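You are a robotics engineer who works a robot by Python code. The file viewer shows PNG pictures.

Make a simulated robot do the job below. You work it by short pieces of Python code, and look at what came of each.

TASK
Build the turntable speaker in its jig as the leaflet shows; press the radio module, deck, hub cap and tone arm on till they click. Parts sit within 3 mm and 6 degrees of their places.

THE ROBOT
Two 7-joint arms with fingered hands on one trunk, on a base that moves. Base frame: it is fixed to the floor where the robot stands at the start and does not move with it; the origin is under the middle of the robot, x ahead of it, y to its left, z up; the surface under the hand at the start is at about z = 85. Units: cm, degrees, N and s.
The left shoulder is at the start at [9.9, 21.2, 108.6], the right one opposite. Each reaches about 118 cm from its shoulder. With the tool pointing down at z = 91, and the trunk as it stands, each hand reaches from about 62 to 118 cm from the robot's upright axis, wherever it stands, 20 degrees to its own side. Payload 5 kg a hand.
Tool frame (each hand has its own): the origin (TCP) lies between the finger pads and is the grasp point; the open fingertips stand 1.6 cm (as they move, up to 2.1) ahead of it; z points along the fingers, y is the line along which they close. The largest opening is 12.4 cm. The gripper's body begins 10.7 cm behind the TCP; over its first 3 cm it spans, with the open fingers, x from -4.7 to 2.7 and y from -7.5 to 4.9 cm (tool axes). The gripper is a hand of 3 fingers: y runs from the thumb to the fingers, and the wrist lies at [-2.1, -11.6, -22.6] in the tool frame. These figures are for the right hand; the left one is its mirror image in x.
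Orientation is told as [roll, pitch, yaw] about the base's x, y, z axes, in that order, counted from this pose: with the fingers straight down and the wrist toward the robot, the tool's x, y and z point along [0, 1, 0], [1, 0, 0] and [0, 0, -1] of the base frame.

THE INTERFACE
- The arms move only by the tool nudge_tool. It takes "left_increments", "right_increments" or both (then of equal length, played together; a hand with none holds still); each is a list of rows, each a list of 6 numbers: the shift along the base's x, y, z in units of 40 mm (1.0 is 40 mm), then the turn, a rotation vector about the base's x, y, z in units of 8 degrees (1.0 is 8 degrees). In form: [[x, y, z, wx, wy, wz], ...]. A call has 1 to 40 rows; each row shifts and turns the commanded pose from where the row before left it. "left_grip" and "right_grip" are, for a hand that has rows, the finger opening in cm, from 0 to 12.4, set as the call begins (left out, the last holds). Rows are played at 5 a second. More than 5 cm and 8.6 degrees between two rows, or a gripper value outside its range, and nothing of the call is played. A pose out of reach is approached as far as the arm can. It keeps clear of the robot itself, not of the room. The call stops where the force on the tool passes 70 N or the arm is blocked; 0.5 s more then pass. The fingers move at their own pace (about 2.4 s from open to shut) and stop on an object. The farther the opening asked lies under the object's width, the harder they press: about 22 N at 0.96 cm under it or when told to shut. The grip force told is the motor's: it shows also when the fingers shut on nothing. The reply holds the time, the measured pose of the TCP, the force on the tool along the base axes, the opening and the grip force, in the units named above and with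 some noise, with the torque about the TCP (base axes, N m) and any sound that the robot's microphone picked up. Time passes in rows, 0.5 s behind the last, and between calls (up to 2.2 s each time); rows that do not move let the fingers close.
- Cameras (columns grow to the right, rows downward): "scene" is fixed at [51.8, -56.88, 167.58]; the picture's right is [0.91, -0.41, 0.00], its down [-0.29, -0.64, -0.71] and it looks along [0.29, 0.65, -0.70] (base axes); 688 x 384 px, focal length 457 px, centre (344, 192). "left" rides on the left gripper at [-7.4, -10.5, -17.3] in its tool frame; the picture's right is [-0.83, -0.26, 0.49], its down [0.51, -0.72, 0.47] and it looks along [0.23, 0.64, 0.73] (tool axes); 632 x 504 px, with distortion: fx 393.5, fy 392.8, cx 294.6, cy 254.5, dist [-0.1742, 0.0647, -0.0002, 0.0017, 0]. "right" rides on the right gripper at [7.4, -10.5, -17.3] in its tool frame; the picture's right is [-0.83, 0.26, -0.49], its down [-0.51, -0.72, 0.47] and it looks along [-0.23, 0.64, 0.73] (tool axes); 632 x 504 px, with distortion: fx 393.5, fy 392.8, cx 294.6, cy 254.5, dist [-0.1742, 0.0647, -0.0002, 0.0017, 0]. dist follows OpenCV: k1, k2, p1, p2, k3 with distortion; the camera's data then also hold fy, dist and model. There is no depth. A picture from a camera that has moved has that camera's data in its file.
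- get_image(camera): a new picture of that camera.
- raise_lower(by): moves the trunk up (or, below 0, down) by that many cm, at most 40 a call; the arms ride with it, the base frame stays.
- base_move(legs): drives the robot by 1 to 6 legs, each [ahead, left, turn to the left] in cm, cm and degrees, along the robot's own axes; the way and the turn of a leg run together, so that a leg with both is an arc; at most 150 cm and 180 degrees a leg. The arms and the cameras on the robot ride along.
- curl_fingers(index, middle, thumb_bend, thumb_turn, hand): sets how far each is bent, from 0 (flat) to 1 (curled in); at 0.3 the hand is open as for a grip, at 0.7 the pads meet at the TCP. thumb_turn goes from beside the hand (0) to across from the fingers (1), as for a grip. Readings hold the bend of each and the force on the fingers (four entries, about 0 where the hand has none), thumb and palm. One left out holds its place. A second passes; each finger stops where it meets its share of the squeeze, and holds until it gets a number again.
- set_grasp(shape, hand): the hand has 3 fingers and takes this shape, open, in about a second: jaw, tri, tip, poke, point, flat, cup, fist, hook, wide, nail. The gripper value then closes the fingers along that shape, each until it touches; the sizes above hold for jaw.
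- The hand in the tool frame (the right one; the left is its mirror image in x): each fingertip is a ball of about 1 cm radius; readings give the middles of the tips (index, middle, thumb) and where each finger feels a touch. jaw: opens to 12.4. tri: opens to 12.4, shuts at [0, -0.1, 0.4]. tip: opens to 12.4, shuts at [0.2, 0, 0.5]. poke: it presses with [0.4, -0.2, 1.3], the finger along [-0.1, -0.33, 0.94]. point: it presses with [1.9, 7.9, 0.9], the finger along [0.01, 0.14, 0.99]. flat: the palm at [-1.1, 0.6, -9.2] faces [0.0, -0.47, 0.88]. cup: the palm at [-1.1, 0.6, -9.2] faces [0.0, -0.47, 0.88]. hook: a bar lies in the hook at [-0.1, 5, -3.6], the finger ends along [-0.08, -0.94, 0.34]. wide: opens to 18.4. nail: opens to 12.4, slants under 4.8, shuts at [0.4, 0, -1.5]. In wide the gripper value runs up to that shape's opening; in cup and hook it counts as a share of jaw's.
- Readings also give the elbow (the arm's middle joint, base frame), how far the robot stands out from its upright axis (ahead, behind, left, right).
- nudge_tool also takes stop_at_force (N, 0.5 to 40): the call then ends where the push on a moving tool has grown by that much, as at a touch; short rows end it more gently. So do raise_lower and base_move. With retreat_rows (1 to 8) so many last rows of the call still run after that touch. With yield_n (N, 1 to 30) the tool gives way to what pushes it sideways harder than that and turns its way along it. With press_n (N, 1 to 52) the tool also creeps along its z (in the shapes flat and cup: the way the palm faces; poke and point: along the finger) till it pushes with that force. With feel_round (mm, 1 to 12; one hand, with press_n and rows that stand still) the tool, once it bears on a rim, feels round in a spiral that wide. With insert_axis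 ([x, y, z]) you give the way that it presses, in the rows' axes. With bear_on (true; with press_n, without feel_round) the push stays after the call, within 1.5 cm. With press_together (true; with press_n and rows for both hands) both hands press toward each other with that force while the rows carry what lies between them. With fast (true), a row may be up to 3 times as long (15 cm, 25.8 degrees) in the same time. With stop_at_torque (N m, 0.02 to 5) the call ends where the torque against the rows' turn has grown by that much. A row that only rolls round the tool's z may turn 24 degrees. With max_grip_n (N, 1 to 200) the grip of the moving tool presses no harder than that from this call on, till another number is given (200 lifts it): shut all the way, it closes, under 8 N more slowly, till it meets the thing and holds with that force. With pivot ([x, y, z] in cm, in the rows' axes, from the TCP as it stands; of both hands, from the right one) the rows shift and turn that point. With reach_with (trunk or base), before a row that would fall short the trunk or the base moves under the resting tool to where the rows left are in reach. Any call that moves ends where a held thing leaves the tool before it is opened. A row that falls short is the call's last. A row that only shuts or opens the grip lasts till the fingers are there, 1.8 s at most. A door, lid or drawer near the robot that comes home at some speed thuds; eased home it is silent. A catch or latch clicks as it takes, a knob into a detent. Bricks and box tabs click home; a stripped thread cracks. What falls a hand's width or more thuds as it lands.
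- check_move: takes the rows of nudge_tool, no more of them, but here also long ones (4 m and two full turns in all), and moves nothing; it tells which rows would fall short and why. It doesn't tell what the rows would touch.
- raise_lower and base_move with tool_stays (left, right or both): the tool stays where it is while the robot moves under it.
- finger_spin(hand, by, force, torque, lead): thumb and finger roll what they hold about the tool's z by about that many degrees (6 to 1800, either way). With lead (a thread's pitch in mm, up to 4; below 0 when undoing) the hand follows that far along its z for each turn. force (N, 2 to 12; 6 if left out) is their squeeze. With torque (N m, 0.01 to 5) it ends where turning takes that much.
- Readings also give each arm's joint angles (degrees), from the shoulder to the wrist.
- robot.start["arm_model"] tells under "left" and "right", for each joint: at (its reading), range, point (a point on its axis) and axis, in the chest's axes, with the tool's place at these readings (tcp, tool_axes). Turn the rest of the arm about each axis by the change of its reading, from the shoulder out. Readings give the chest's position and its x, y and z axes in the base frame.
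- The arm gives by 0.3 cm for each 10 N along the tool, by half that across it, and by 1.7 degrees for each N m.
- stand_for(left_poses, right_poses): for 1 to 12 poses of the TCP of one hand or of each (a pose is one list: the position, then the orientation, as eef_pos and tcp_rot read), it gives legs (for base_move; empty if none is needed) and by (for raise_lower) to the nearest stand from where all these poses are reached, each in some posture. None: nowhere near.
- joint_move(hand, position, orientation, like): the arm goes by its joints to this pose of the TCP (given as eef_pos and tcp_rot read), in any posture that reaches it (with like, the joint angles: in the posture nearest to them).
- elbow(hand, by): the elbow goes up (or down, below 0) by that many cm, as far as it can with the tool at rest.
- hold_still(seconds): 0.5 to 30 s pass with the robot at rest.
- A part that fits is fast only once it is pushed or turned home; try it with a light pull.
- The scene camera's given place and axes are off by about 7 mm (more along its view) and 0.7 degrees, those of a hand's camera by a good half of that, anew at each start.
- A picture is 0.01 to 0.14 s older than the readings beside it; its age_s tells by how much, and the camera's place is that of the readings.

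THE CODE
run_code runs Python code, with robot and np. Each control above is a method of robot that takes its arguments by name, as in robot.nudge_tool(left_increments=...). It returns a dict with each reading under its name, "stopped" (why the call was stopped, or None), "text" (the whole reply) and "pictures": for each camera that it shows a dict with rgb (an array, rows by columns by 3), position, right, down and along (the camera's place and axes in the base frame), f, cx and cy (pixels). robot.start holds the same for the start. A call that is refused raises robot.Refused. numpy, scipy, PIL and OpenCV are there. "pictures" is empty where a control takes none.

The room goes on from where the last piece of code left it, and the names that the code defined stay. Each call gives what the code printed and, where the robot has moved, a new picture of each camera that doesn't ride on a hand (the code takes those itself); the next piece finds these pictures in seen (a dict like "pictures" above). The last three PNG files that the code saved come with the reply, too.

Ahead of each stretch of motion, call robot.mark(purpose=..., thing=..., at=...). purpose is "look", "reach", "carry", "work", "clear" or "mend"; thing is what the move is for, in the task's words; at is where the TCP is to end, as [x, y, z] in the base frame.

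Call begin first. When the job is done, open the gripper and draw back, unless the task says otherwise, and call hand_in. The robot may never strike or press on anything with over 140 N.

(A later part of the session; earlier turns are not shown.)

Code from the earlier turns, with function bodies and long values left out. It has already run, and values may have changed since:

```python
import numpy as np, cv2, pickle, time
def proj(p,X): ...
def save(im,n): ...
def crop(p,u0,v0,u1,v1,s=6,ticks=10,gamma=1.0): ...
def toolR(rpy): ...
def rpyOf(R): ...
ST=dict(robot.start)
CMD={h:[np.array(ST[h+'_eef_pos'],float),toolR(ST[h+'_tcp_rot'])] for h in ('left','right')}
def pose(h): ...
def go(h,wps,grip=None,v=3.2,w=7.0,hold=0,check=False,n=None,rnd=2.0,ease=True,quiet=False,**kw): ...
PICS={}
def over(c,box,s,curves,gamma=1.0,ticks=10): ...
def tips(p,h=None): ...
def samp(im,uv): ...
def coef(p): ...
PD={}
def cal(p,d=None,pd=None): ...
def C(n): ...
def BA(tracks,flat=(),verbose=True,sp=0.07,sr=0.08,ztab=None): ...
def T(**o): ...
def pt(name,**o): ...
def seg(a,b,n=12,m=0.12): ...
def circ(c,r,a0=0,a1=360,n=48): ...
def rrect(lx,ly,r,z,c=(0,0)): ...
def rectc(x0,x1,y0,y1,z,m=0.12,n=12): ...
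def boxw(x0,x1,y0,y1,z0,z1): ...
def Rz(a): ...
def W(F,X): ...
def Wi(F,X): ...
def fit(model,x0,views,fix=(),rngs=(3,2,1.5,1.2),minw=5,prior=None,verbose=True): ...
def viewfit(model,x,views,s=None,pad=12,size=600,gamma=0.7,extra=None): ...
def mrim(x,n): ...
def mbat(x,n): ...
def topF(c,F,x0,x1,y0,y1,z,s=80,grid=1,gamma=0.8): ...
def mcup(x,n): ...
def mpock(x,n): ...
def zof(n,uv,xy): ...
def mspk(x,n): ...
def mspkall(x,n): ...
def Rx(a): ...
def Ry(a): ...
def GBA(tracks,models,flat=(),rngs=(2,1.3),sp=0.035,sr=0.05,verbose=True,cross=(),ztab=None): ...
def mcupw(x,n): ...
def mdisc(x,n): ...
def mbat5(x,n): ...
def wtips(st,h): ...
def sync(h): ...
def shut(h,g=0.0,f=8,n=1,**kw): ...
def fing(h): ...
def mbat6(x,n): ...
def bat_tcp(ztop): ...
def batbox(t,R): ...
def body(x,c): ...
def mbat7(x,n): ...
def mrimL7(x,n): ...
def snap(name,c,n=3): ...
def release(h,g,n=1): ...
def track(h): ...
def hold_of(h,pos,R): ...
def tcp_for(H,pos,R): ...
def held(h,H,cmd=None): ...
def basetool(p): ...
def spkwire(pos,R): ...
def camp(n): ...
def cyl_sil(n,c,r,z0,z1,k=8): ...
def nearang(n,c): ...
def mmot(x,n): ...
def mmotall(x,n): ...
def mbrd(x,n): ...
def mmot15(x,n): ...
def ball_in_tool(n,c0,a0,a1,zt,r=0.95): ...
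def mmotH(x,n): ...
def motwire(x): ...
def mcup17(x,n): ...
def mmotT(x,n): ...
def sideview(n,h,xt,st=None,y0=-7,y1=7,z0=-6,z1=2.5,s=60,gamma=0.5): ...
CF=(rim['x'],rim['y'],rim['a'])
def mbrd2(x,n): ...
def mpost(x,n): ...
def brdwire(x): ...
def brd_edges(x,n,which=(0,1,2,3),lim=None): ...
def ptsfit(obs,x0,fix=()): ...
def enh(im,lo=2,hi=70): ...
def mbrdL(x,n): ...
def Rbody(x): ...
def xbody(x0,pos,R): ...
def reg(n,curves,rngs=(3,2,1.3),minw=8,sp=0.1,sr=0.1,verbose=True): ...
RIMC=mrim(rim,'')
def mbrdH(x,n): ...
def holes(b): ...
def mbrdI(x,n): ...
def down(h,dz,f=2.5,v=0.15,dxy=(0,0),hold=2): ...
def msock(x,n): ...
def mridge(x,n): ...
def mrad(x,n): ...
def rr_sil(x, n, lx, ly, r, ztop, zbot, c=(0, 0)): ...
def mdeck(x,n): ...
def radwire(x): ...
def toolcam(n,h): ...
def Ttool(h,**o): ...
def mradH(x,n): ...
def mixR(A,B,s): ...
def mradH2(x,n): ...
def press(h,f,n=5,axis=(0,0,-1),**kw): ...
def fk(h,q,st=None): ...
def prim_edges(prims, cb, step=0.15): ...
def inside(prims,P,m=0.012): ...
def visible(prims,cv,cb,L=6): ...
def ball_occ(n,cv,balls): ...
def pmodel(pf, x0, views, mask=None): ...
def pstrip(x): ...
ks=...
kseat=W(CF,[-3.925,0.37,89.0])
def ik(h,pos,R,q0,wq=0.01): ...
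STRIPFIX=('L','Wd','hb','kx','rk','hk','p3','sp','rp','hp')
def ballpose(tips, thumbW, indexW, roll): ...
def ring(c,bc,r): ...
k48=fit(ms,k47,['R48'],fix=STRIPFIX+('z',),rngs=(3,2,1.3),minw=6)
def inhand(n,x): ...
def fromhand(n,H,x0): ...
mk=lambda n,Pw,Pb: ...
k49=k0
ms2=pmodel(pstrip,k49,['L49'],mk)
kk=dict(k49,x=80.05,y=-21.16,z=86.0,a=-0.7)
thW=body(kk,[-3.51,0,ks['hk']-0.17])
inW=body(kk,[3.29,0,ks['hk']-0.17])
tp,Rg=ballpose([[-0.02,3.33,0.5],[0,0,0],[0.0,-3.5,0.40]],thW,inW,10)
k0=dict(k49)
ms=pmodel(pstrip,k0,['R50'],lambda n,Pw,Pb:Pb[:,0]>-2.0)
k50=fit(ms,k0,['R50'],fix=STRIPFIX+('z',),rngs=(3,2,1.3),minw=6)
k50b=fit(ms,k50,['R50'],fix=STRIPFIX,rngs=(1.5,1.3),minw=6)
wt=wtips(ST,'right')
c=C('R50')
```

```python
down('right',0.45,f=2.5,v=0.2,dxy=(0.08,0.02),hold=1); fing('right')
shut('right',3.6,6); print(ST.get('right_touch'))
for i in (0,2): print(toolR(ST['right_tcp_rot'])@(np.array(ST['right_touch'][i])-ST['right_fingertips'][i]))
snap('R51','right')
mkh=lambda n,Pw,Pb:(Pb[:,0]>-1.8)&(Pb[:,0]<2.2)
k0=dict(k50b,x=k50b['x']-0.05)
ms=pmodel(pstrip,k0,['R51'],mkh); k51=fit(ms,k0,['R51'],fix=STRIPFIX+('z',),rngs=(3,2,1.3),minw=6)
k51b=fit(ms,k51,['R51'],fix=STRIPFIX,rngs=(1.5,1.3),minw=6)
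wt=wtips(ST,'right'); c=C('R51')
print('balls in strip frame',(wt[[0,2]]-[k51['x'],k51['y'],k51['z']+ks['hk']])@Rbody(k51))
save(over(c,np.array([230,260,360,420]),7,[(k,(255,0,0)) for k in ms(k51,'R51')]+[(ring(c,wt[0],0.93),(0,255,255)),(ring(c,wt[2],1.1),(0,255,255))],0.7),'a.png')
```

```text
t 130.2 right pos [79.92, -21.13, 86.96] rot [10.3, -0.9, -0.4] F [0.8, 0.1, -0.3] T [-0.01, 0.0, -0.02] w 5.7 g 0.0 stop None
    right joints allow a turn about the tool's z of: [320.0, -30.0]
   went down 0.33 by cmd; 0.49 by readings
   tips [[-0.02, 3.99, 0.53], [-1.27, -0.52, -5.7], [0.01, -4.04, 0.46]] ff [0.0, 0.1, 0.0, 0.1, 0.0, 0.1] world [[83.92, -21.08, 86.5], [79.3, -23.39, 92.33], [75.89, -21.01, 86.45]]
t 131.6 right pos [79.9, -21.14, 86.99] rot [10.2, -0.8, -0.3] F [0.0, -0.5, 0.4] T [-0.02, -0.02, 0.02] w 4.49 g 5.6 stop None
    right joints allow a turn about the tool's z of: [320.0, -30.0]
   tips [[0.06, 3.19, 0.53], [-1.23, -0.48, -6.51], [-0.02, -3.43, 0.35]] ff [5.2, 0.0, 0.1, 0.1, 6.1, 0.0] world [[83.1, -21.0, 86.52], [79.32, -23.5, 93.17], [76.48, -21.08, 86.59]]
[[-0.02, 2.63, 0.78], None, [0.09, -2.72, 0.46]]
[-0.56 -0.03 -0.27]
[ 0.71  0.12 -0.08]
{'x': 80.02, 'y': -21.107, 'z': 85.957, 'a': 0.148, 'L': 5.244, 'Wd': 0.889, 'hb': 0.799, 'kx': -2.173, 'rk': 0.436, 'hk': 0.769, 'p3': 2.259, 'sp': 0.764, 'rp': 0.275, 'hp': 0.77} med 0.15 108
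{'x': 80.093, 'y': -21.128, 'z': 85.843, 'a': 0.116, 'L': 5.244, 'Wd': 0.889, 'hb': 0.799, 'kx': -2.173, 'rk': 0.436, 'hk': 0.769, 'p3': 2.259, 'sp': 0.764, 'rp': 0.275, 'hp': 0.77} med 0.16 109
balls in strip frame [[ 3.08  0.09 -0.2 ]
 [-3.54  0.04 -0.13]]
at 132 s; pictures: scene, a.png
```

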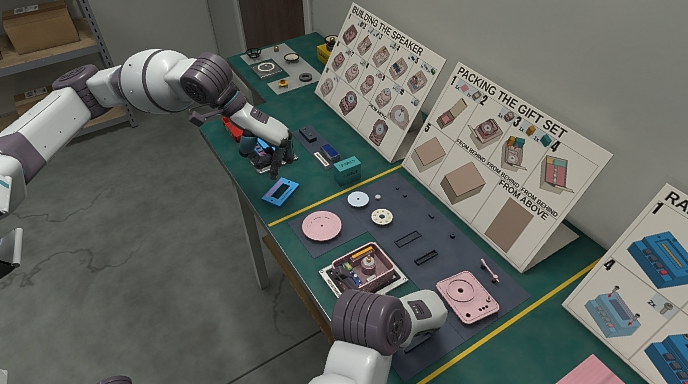

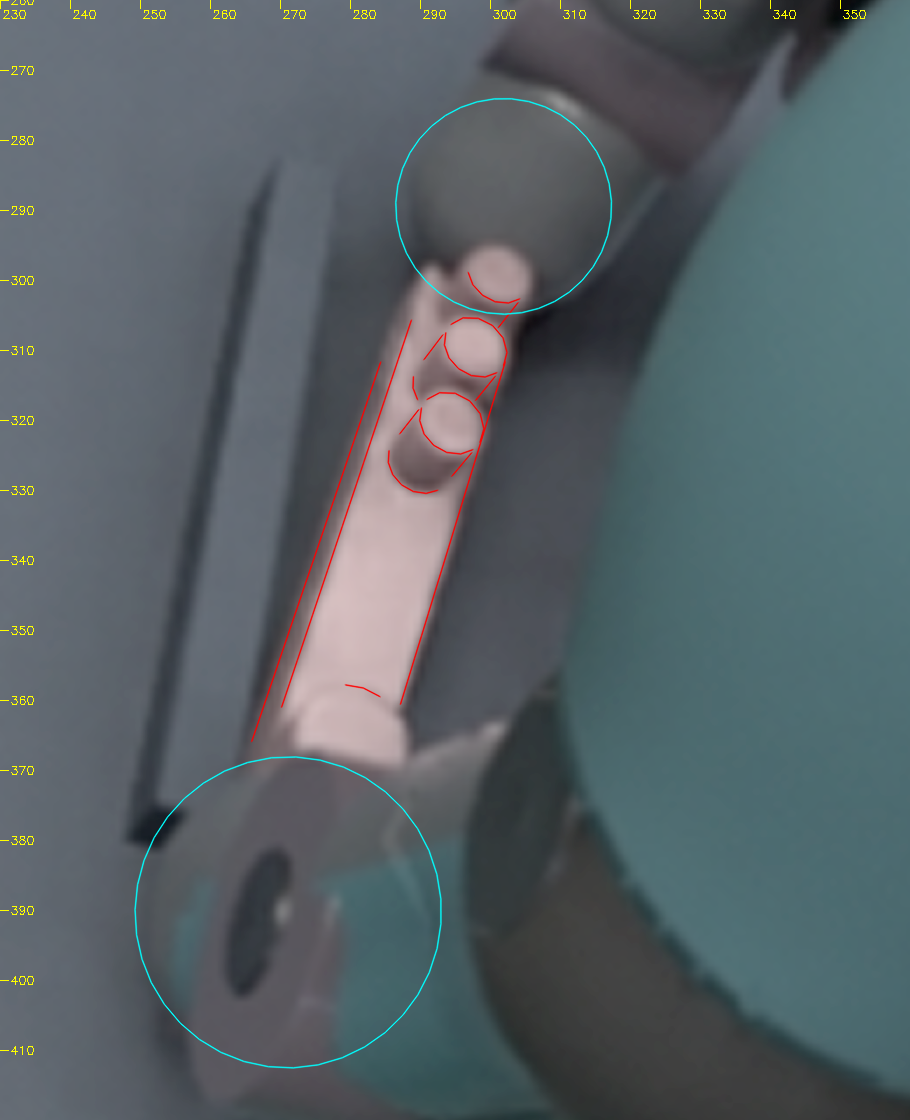

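```python
k51c=dict(k51,x=80.04,y=-21.113,z=85.93)
Hk=inhand('R51',k51c); print(Hk)
robot.mark(purpose='carry',thing='key strip',at=(kseat+[0,0,1.5]).tolist())
go('right',[(CMD['right'][0]+[0,0,2.5],None)],v=0.8,hold=1); fing('right'); print(ST.get('right_touch'))
snap('R52','right')
k0=fromhand('R52',Hk,k51c); print({k:round(k0[k],3) for k in ('x','y','z','a','rx','ry')})
ms=pmodel(pstrip,k0,['R52'],mkh); k52=fit(ms,k0,['R52'],fix=STRIPFIX+('z','rx','ry'),rngs=(3,2,1.3),minw=6); 
c=C('R52')
save(over(c,np.array([230,260,360,420]),7,[(k,(255,0,0)) for k in ms(k0,'R52')],0.7),'a.png')
```

```text
(array([-0.11, -0.01,  0.97]), array([[ 0.01,  0.98,  0.18],
       [ 1.  , -0.01,  0.01],
       [ 0.02,  0.18, -0.98]]))
t 133.3 right pos [80.08, -21.13, 89.46] rot [10.2, -0.9, -0.3] F [0.2, 0.6, 0.1] T [-0.01, 0.0, 0.02] w 4.51 g 6.0 stop None
    right joints allow a turn about the tool's z of: [320.0, -30.0]
   tips [[0.06, 3.19, 0.53], [-1.2, -0.09, -7.22], [-0.02, -3.43, 0.35]] ff [5.1, 0.1, 0.0, 0.0, 5.4, 0.0] world [[83.28, -20.99, 89.0], [79.87, -23.59, 96.35], [76.66, -21.07, 89.06]]
[[-0.04, 2.59, 0.68], None, [0.06, -2.72, 0.42]]
{'x': np.float64(80.099), 'y': np.float64(-21.109), 'z': np.float64(88.418), 'a': np.float64(0.148), 'rx': np.float64(-0.001), 'ry': np.float64(-0.1)}
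{'x': 80.093, 'y': -21.086, 'z': 88.418, 'a': -0.101, 'L': 5.244, 'Wd': 0.889, 'hb': 0.799, 'kx': -2.173, 'rk': 0.436, 'hk': 0.769, 'p3': 2.259, 'sp': 0.764, 'rp': 0.275, 'hp': 0.77, 'rx': -0.001, 'ry': -0.1} med 0.17 115
at 133 s; pictures: scene, a.png
```

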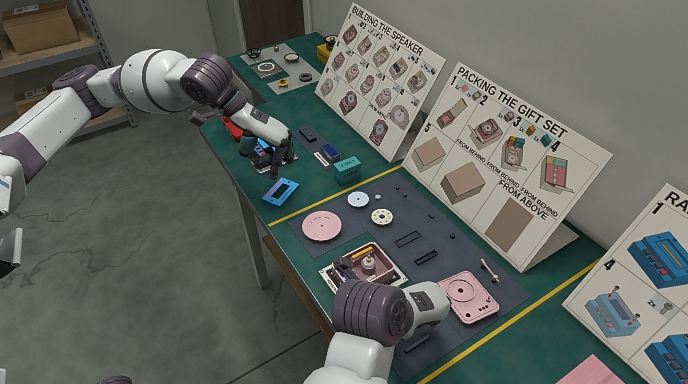

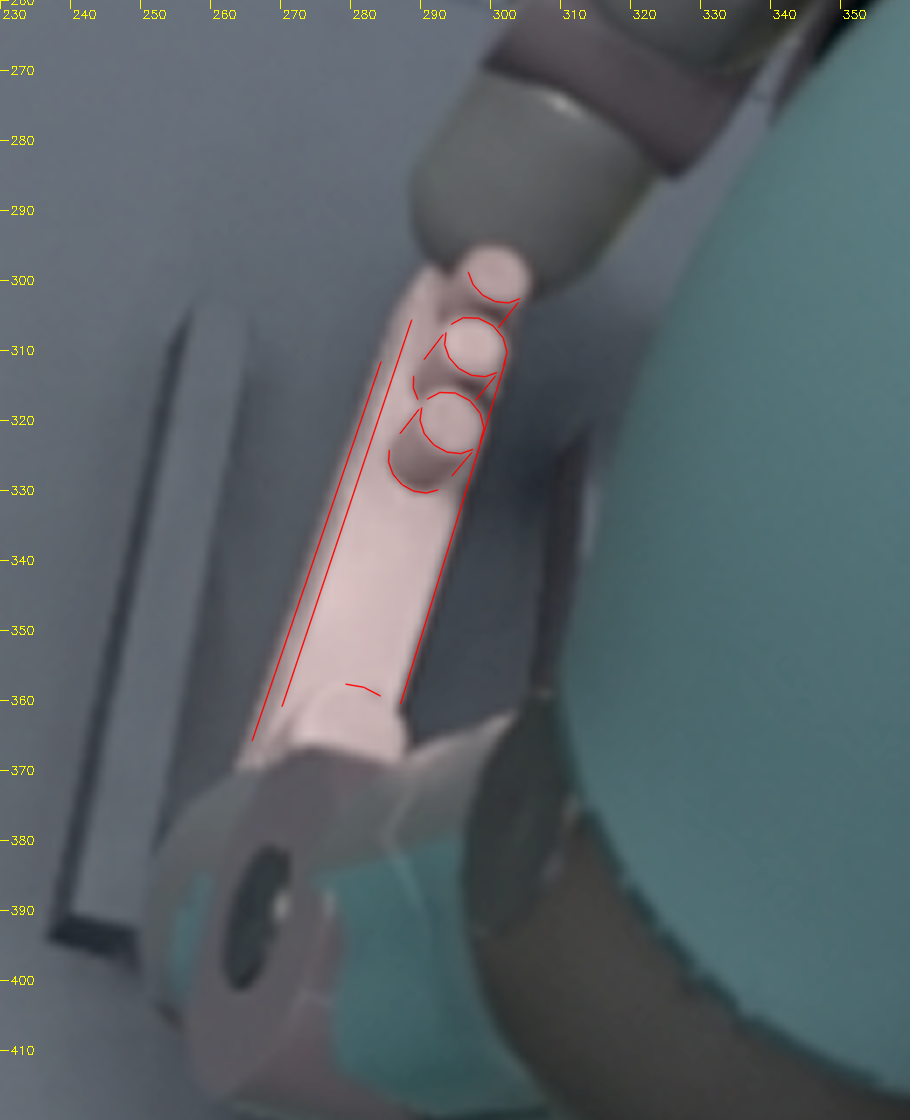

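```python
Hk=inhand('R52',k52)
AK=CF[2]-90
def strip_at(cx,cy,cz,th,da=0,rx=0):
    R=Rz(AK+da)@Ry(th)@Rx(rx); corner=W(CF,[cx,cy,cz]); return corner-R@np.array([ks['L']/2,0,-ks['hb']]),R
pS,RS=strip_at(-3.925,-1.75,89.1,8)
tH,RH=tcp_for(Hk,pS,RS); print(tH,rpyOf(RH))
dR=np.array([0.04,0.03,0.1])
p0=CMD['right'][0].copy()
wps=[([79.5,-20,94.0],mixR(CMD['right'][1],RH,0.15)),(tH+[0.3,-1.0,3.6],mixR(CMD['right'][1],RH,0.97)),(tH+[0,0,1.5]-dR,RH),(tH-dR,RH)]
go('right',wps,check=True)
```

```text
[73.89 -5.37 91.22] [ 10.17   7.2  -81.64]
every row is in reach
right fingertips at the last pose, as now bent (base frame): [[74.5, -8.3, 90.3], [71.5, -6.3, 98.0], [73.4, -1.8, 91.2]]
at 133 s; pictures: scene
```

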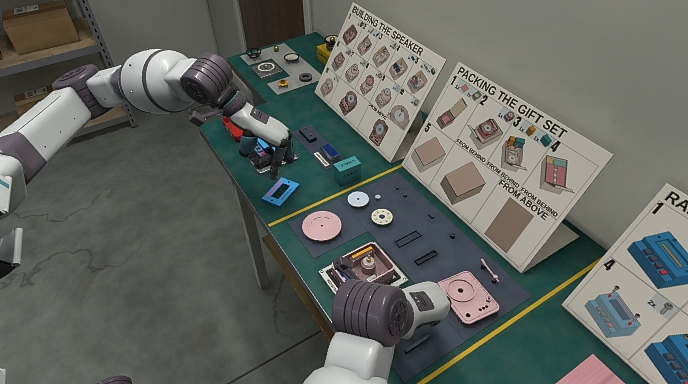

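```python
go('right',wps,v=2.2,w=5.5,rnd=1.5,hold=3); fing('right'); track('right'); print(ST.get('right_touch'),ST['right_joint angles'])
snap('R53','right'); snap('L53','left')
save(cv2.resize(PICS['R53']['rgb'],None,fx=2,fy=2,interpolation=cv2.INTER_CUBIC),'a.png')
save(crop(PICS['L53'],360,0,560,160,6,10,0.7),'b.png')
```

```text
t 137.8 right pos [73.7, -5.37, 91.27] rot [10.2, 7.0, -81.3] F [-0.1, 0.9, 1.1] T [0.0, 0.01, 0.02] w 4.5 g 5.6 stop None
    right joints allow a turn about the tool's z of: [210.0, -130.0]
   tips [[0.06, 3.19, 0.53], [-1.2, -0.09, -7.22], [-0.02, -3.43, 0.35]] ff [5.3, 0.0, 0.0, 0.0, 5.3, 0.0] world [[74.32, -8.42, 90.37], [71.38, -6.48, 98.12], [73.22, -1.96, 91.34]]
   meas-cmd [-0.15  0.03  0.15] mean [-0.01  0.03  0.13] rot err [-0.19 -0.06  0.33]
[[0.01, 2.55, 0.67], None, [0.09, -2.66, 0.51]] [140.5, 26.7, -100.0, 105.5, -98.1, 108.1, -19.8]
at 138 s; pictures: scene, a.png, b.png
```

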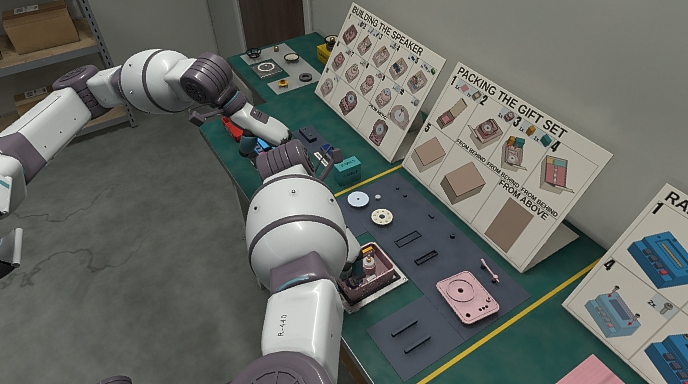

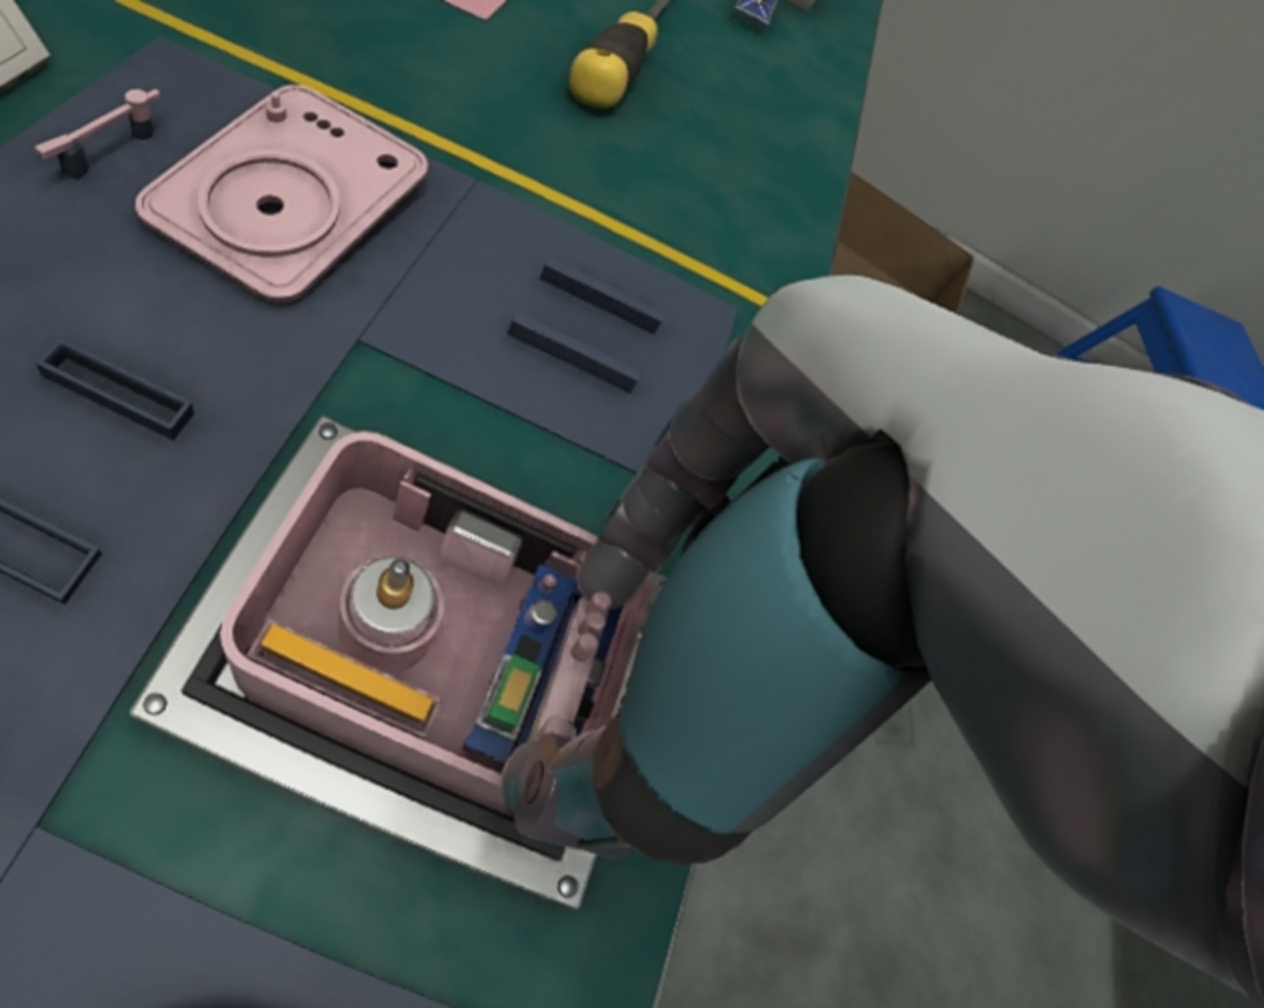

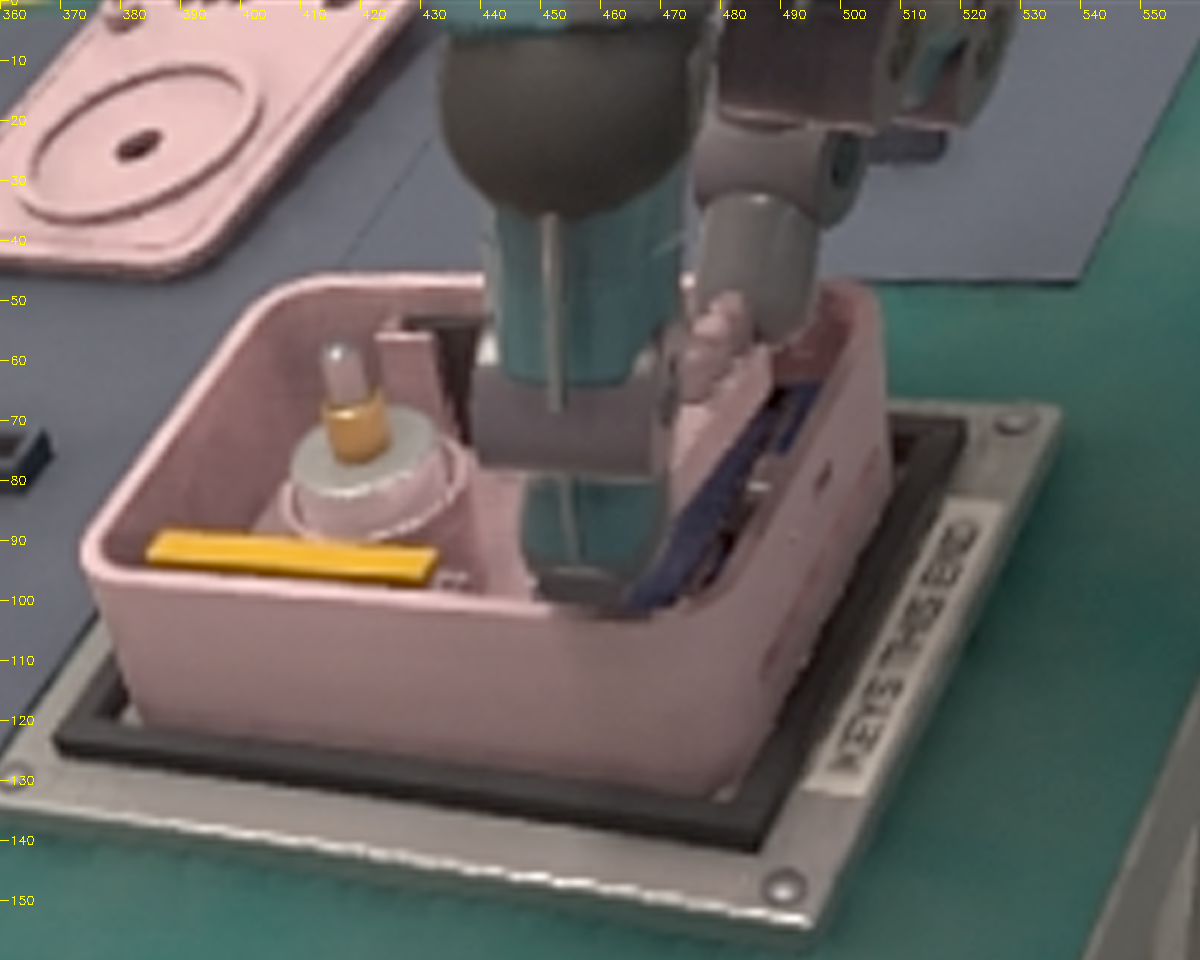

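```python
def rimvis(f):
    out=[]
    for cv,pol in RIMC:
        m=f(Wi(CF,cv)); idx=np.where(m)[0]
        for g in np.split(idx,np.where(np.diff(idx)>1)[0]+1):
            if len(g)>=3: out.append((cv[g],pol))
    return out
reg('R53',rimvis(lambda P:P[:,0]>-2.6),minw=5)
reg('L53',rimvis(lambda P:~((P[:,1]<0)&(P[:,0]>-5)&(P[:,0]<1))&~((P[:,1]>3)&(P[:,0]>-5)&(P[:,0]<-2.5))),minw=5)
reg('L45',RIMC,minw=5)
def incase(x):
    cr=body(x,[ks['L']/2,0,-ks['hb']]); kn=body(x,[-ks['L']/2,0,-ks['hb']])
    print('   peg-end bottom',Wi(CF,cr).round(3),'knob-end bottom',Wi(CF,kn).round(3),'yaw',round(x['a']-AK,2),'rx',round(x.get('rx',0),2),'ry',round(x.get('ry',0),2))
k0=fromhand('R53',Hk,k52); incase(k0)
mk2=lambda n,Pw,Pb:((Pb[:,0]>-1.8)&(Pb[:,0]<2.2)) if n[0]=='R' else ((Pb[:,0]>0.2)&(Pb[:,1]<-0.4))
ms=pmodel(pstrip,k0,['R53','L53'],mk2); k53=fit(ms,k0,['R53','L53'],fix=STRIPFIX+('rx','ry'),rngs=(2,1.5,1.2),minw=5); incase(k53)
fr=[W(CF,c) for c in rectc(-4.46,-3.39,-2.37,3.11,88.53,0,2)]
ims=[over(C('R53'),np.array([245,275,335,385]),9,[(k,(255,0,0)) for k in ms(k53,'R53')]+[(k,(0,255,255)) for k in fr],0.6),
     over(C('L53'),np.array([455,45,500,100]),18,[(k,(255,0,0)) for k in ms(k53,'L53')]+[(k,(0,255,255)) for k in fr],0.6)]
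save(np.hstack(ims),'a.png')
save(np.hstack([over(C('R53'),np.array([245,275,335,385]),9,[],0.6),over(C('L53'),np.array([455,45,500,100]),18,[],0.6)]),'b.png')
```

```text
reg R53 [ 0.13  0.02 -0.04  0.01 -0.01  0.01] n 108 med 0.12 tool-cmd [0.07 0.03 0.03]
reg L53 [ 0.04  0.05  0.04 -0.01 -0.01  0.03] n 121 med 0.12 tool-cmd [-0.02 -0.02 -0.49]
reg L45 [ 0.04  0.02  0.02 -0.01 -0.    0.03] n 184 med 0.12 tool-cmd [-0.04 -0.01 -0.49]
   peg-end bottom [-3.88 -1.76 89.03] knob-end bottom [-3.91  3.44 89.75] yaw 0.34 rx 0.03 ry 7.81
{'x': 73.999, 'y': -5.199, 'z': 90.169, 'a': -81.315, 'L': 5.244, 'Wd': 0.889, 'hb': 0.799, 'kx': -2.173, 'rk': 0.436, 'hk': 0.769, 'p3': 2.259, 'sp': 0.764, 'rp': 0.275, 'hp': 0.77, 'rx': 0.035, 'ry': 7.808} med 0.19 134
   peg-end bottom [-3.88 -1.74 89.02] knob-end bottom [-3.89  3.45 89.73] yaw 0.12 rx 0.03 ry 7.81
at 138 s; pictures: a.png, b.png
```

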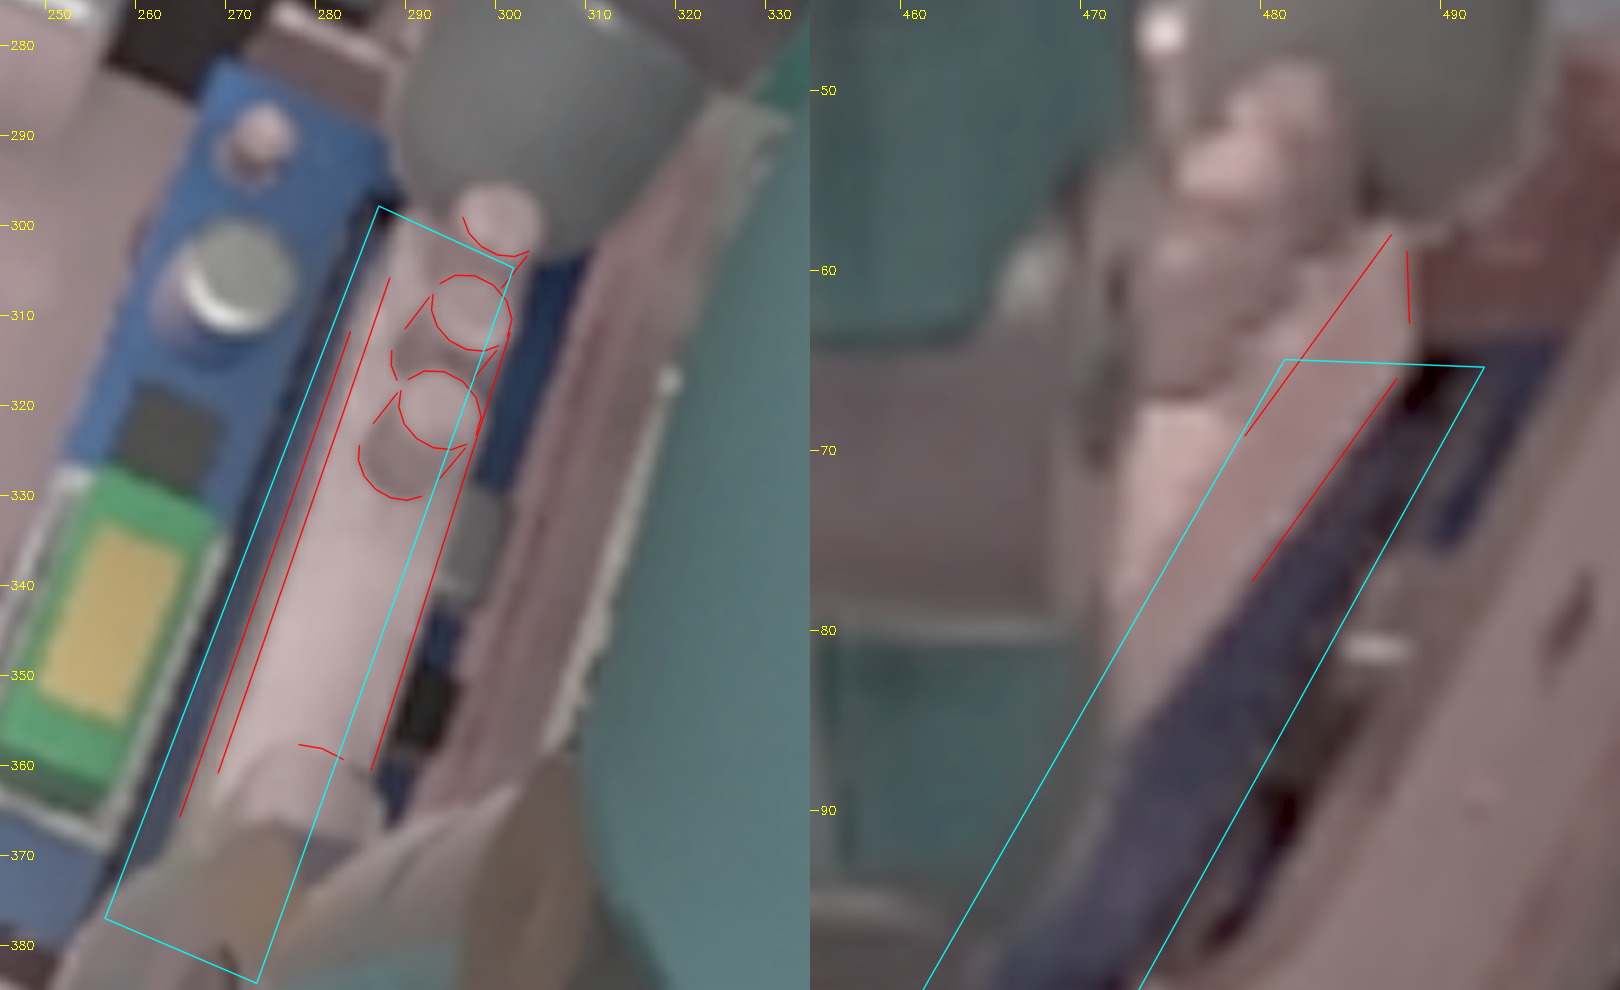

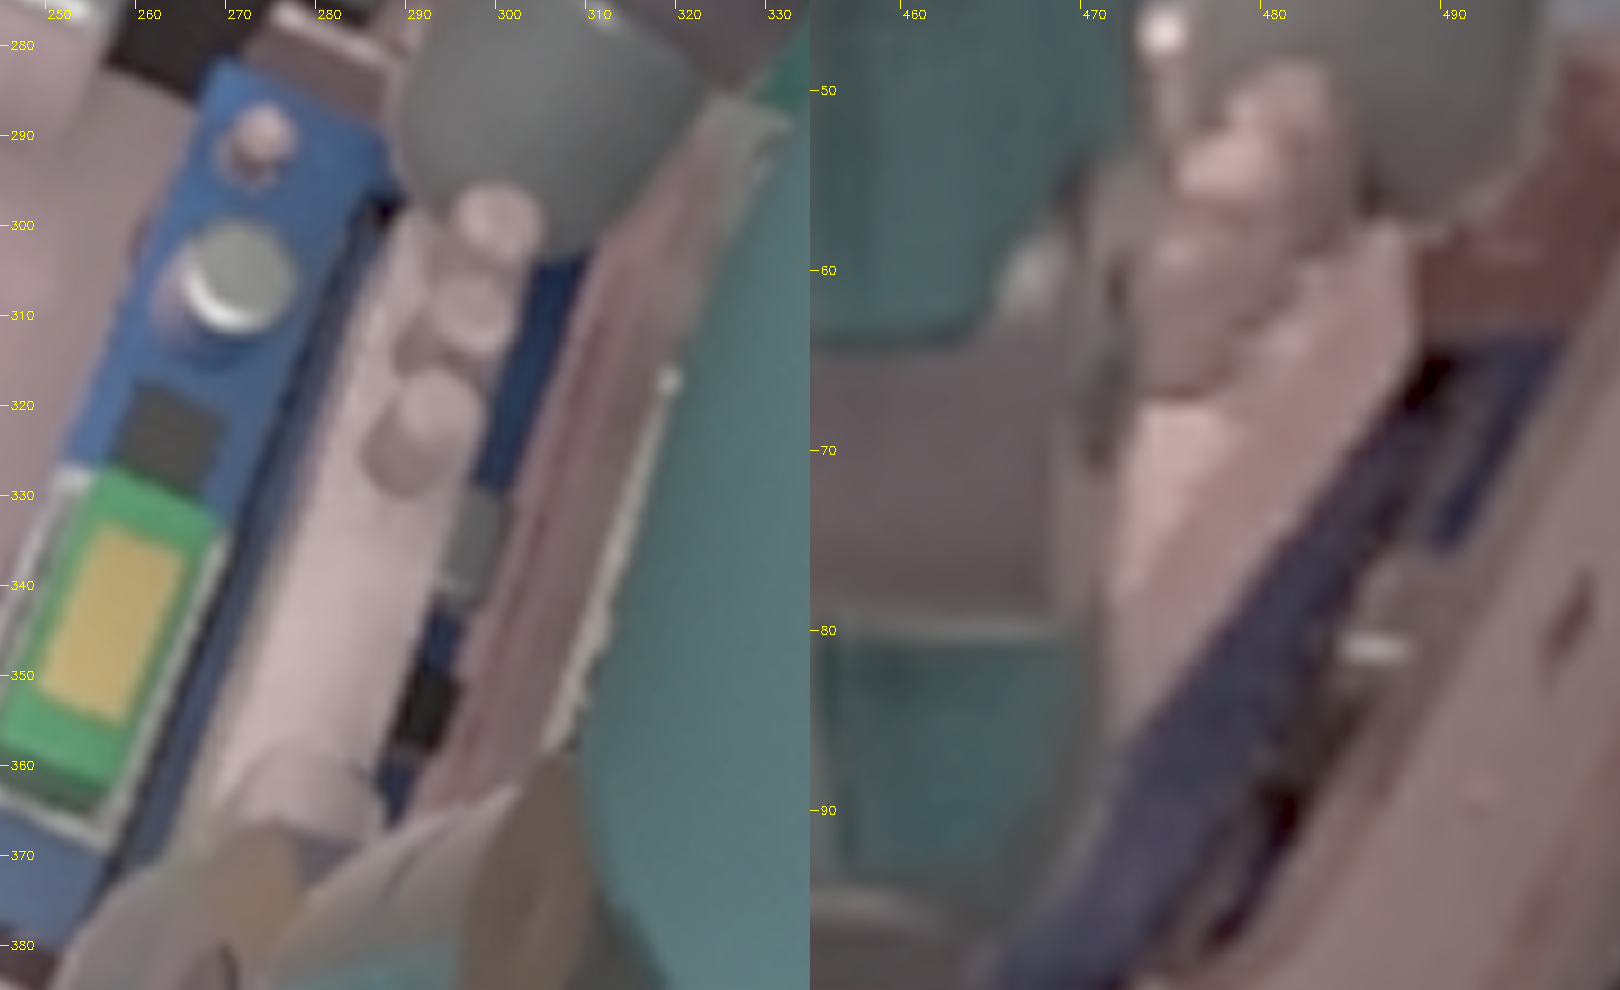

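```python
def prof(n,xs,y0,y1,z,ch=2):
    ys=np.linspace(y0,y1,15); P=np.array([[x,y,z] for x in xs for y in ys]); uv=proj(C(n),W(CF,P))
    v=samp(coef(PICS[n]),uv.reshape(len(xs),len(ys),2)); return v.mean(1)
xs=np.arange(-4.8,-3.0,0.01)
def plot(curves,xs,H=300,Wd=1400,ymax=None):
    im=np.full((H,Wd,3),255,np.uint8); ymax=ymax or max(c.max() for c,_,_ in curves)
    X=((xs-xs[0])/(xs[-1]-xs[0])*(Wd-1))
    for t in np.arange(np.ceil(xs[0]*10)/10,xs[-1],0.1):
        x=int((t-xs[0])/(xs[-1]-xs[0])*(Wd-1)); cv2.line(im,(x,0),(x,H),(220,220,220),1); cv2.putText(im,'%.1f'%t,(x+1,H-3),0,0.4,(0,0,0),1)
    for i,(c,col,lab) in enumerate(curves):
        cv2.polylines(im,[np.c_[X,H-1-np.clip(c/ymax,0,1)*(H-1)].astype(np.int32)],False,col,1,cv2.LINE_AA); cv2.putText(im,lab,(5+130*i,14),0,0.45,col,1)
    return im
reg('R42',RIMC,minw=5)
rows=[]
for n in ('L42','L45','R42','R53'):
    cs=[]
    for (y0,y1),col in (((-2.1,-1.0),(255,0,0)),((-0.6,0.3),(0,150,0)),((1.0,2.0),(0,0,255))):
        p=prof(n,xs,y0,y1,88.53); cs.append((p[:,2],col,'%s %g'%(n,y0)))
    rows.append(plot(cs,xs,ymax=140))
save(np.vstack(rows),'a.png')
print([C(n)['position'].round(1) for n in ('L42','L45','R42','R53')], [Wi(CF,C(n)['position']).round(1) for n in ('L42','L45','R42','R53')])
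```

```text
reg R42 [ 0.13  0.01  0.04  0.03 -0.02  0.  ] n 169 med 0.14 tool-cmd [0.12 0.01 0.03]
[array([ 66.6, -12.8, 109. ]), array([ 56.1,  22.6, 112.9]), array([ 64.5, -24.5, 113.1]), array([ 76.4,   3.5, 110.9])] [array([-12.3,  -5.7, 109. ]), array([-17.4,  30.9, 112.9]), array([-16.1, -16.9, 113.1]), array([ -0.2,   9. , 110.9])]
at 138 s; pictures: a.png
```

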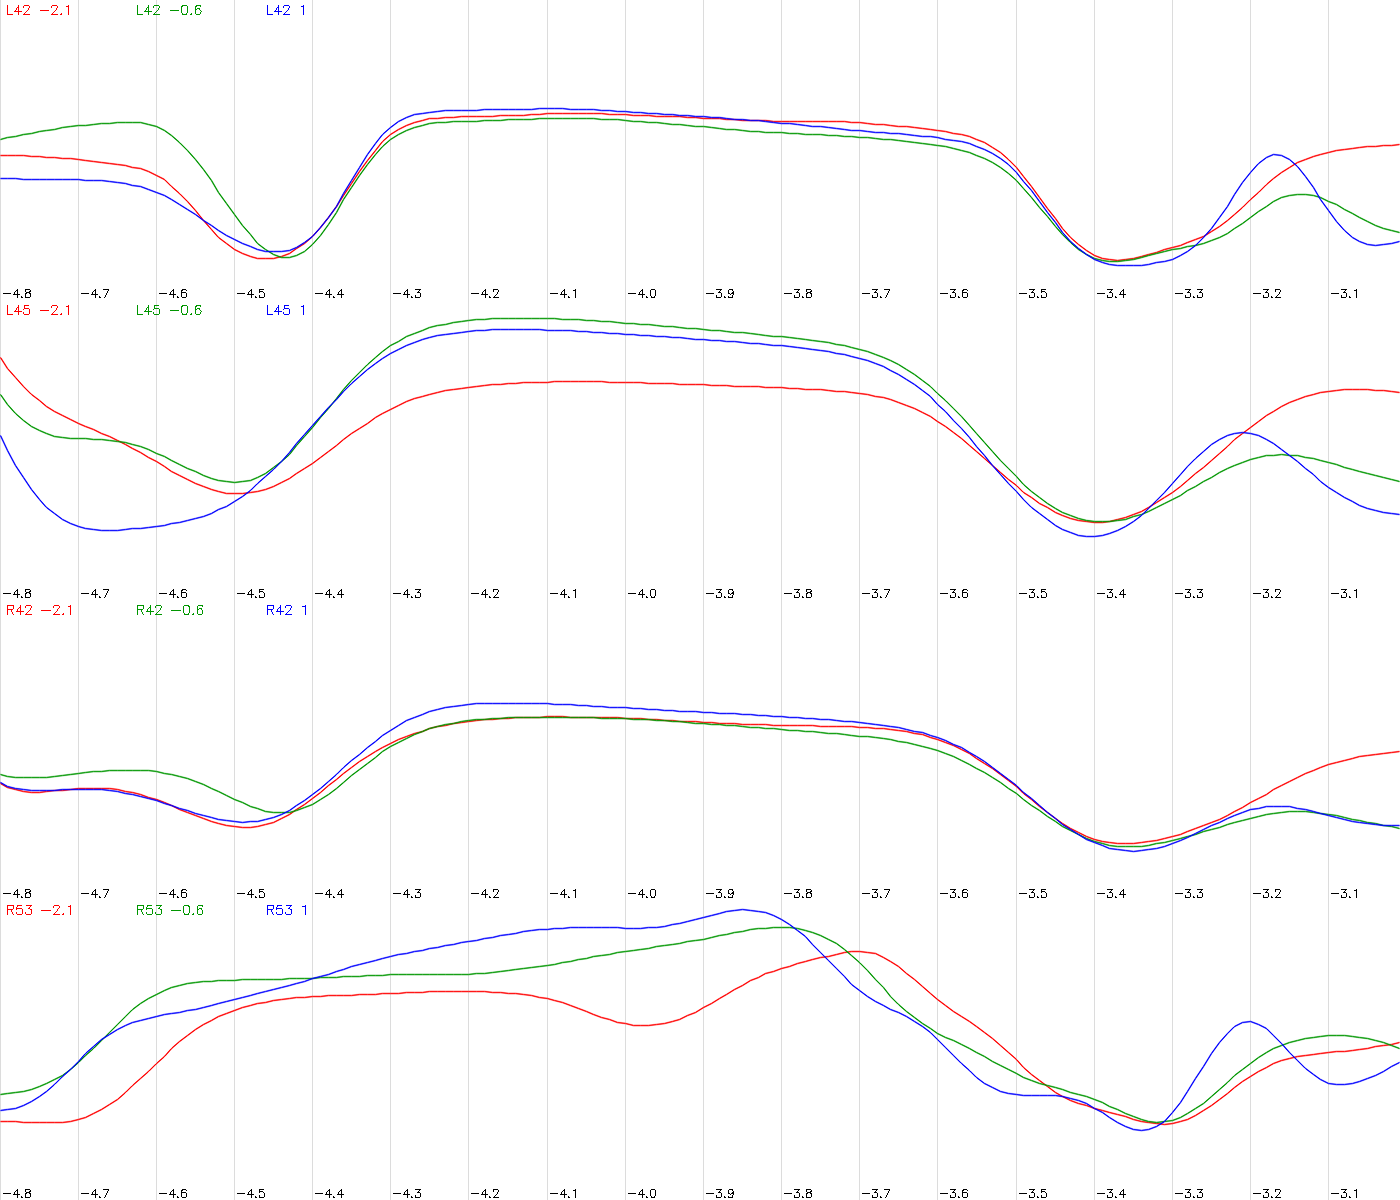

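```python
Hk=inhand('R53',k53)
down('right',0.7,f=2.5,v=0.15,hold=2); fing('right'); print(ST.get('right_touch'),ST['right_mean force'])
def lookstrip(i,k_prev,fixz=False):
    R_,L_='R%d'%i,'L%d'%i
    snap(R_,'right'); snap(L_,'left'); PD[R_]=PD['R53'].copy(); PD[L_]=PD['L53'].copy()
    reg(R_,rimvis(lambda P:P[:,0]>-2.6),minw=5)
    k0=fromhand(R_,Hk,k_prev) if not fixz else k_prev; incase(k0)
    ms=pmodel(pstrip,k0,[R_,L_],mk2); k=fit(ms,k0,[R_,L_],fix=STRIPFIX+('ry',),rngs=(2,1.5,1.2),minw=5,prior=dict(rx=2),verbose=False); incase(k)
    ims=[over(C(R_),np.array([245,275,335,385]),9,[(q,(255,0,0)) for q in ms(k,R_)],0.6),
     over(C(L_),np.array([455,50,500,105]),18,[(q,(255,0,0)) for q in ms(k,L_)],0.6)]
    save(np.hstack(ims),'a.png')
    save(np.hstack([over(C(R_),np.array([245,275,335,385]),9,[],0.6),over(C(L_),np.array([455,50,500,105]),18,[],0.6)]),'b.png')
    return k
k54=lookstrip(54,k53)
```

```text
t 139.4 right pos [73.83, -5.36, 90.59] rot [10.2, 7.0, -81.3] F [-1.0, -0.1, 0.6] T [0.02, 0.02, 0.02] w 4.5 g 5.4 stop None
    right joints allow a turn about the tool's z of: [220.0, -130.0]
   went down 0.53 by cmd; 0.68 by readings
   tips [[0.06, 3.19, 0.53], [-1.2, -0.09, -7.22], [-0.02, -3.43, 0.35]] ff [5.2, 0.1, 0.0, 0.0, 5.2, 0.0] world [[74.45, -8.41, 89.69], [71.51, -6.47, 97.44], [73.35, -1.95, 90.66]]
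[[-0.05, 2.46, 0.69], None, [0.1, -2.69, 0.47]] [0.57, -0.13, 0.02]
reg R54 [ 0.13  0.01 -0.01  0.   -0.01  0.01] n 107 med 0.12 tool-cmd [0.12 0.04 0.05]
   peg-end bottom [-3.82 -1.75 88.35] knob-end bottom [-3.83  3.45 89.06] yaw 0.13 rx 0.04 ry 7.8
   peg-end bottom [-3.8  -1.74 88.35] knob-end bottom [-3.83  3.45 89.06] yaw 0.17 rx 1.09 ry 7.8
at 139 s; pictures: scene, a.png, b.png
```

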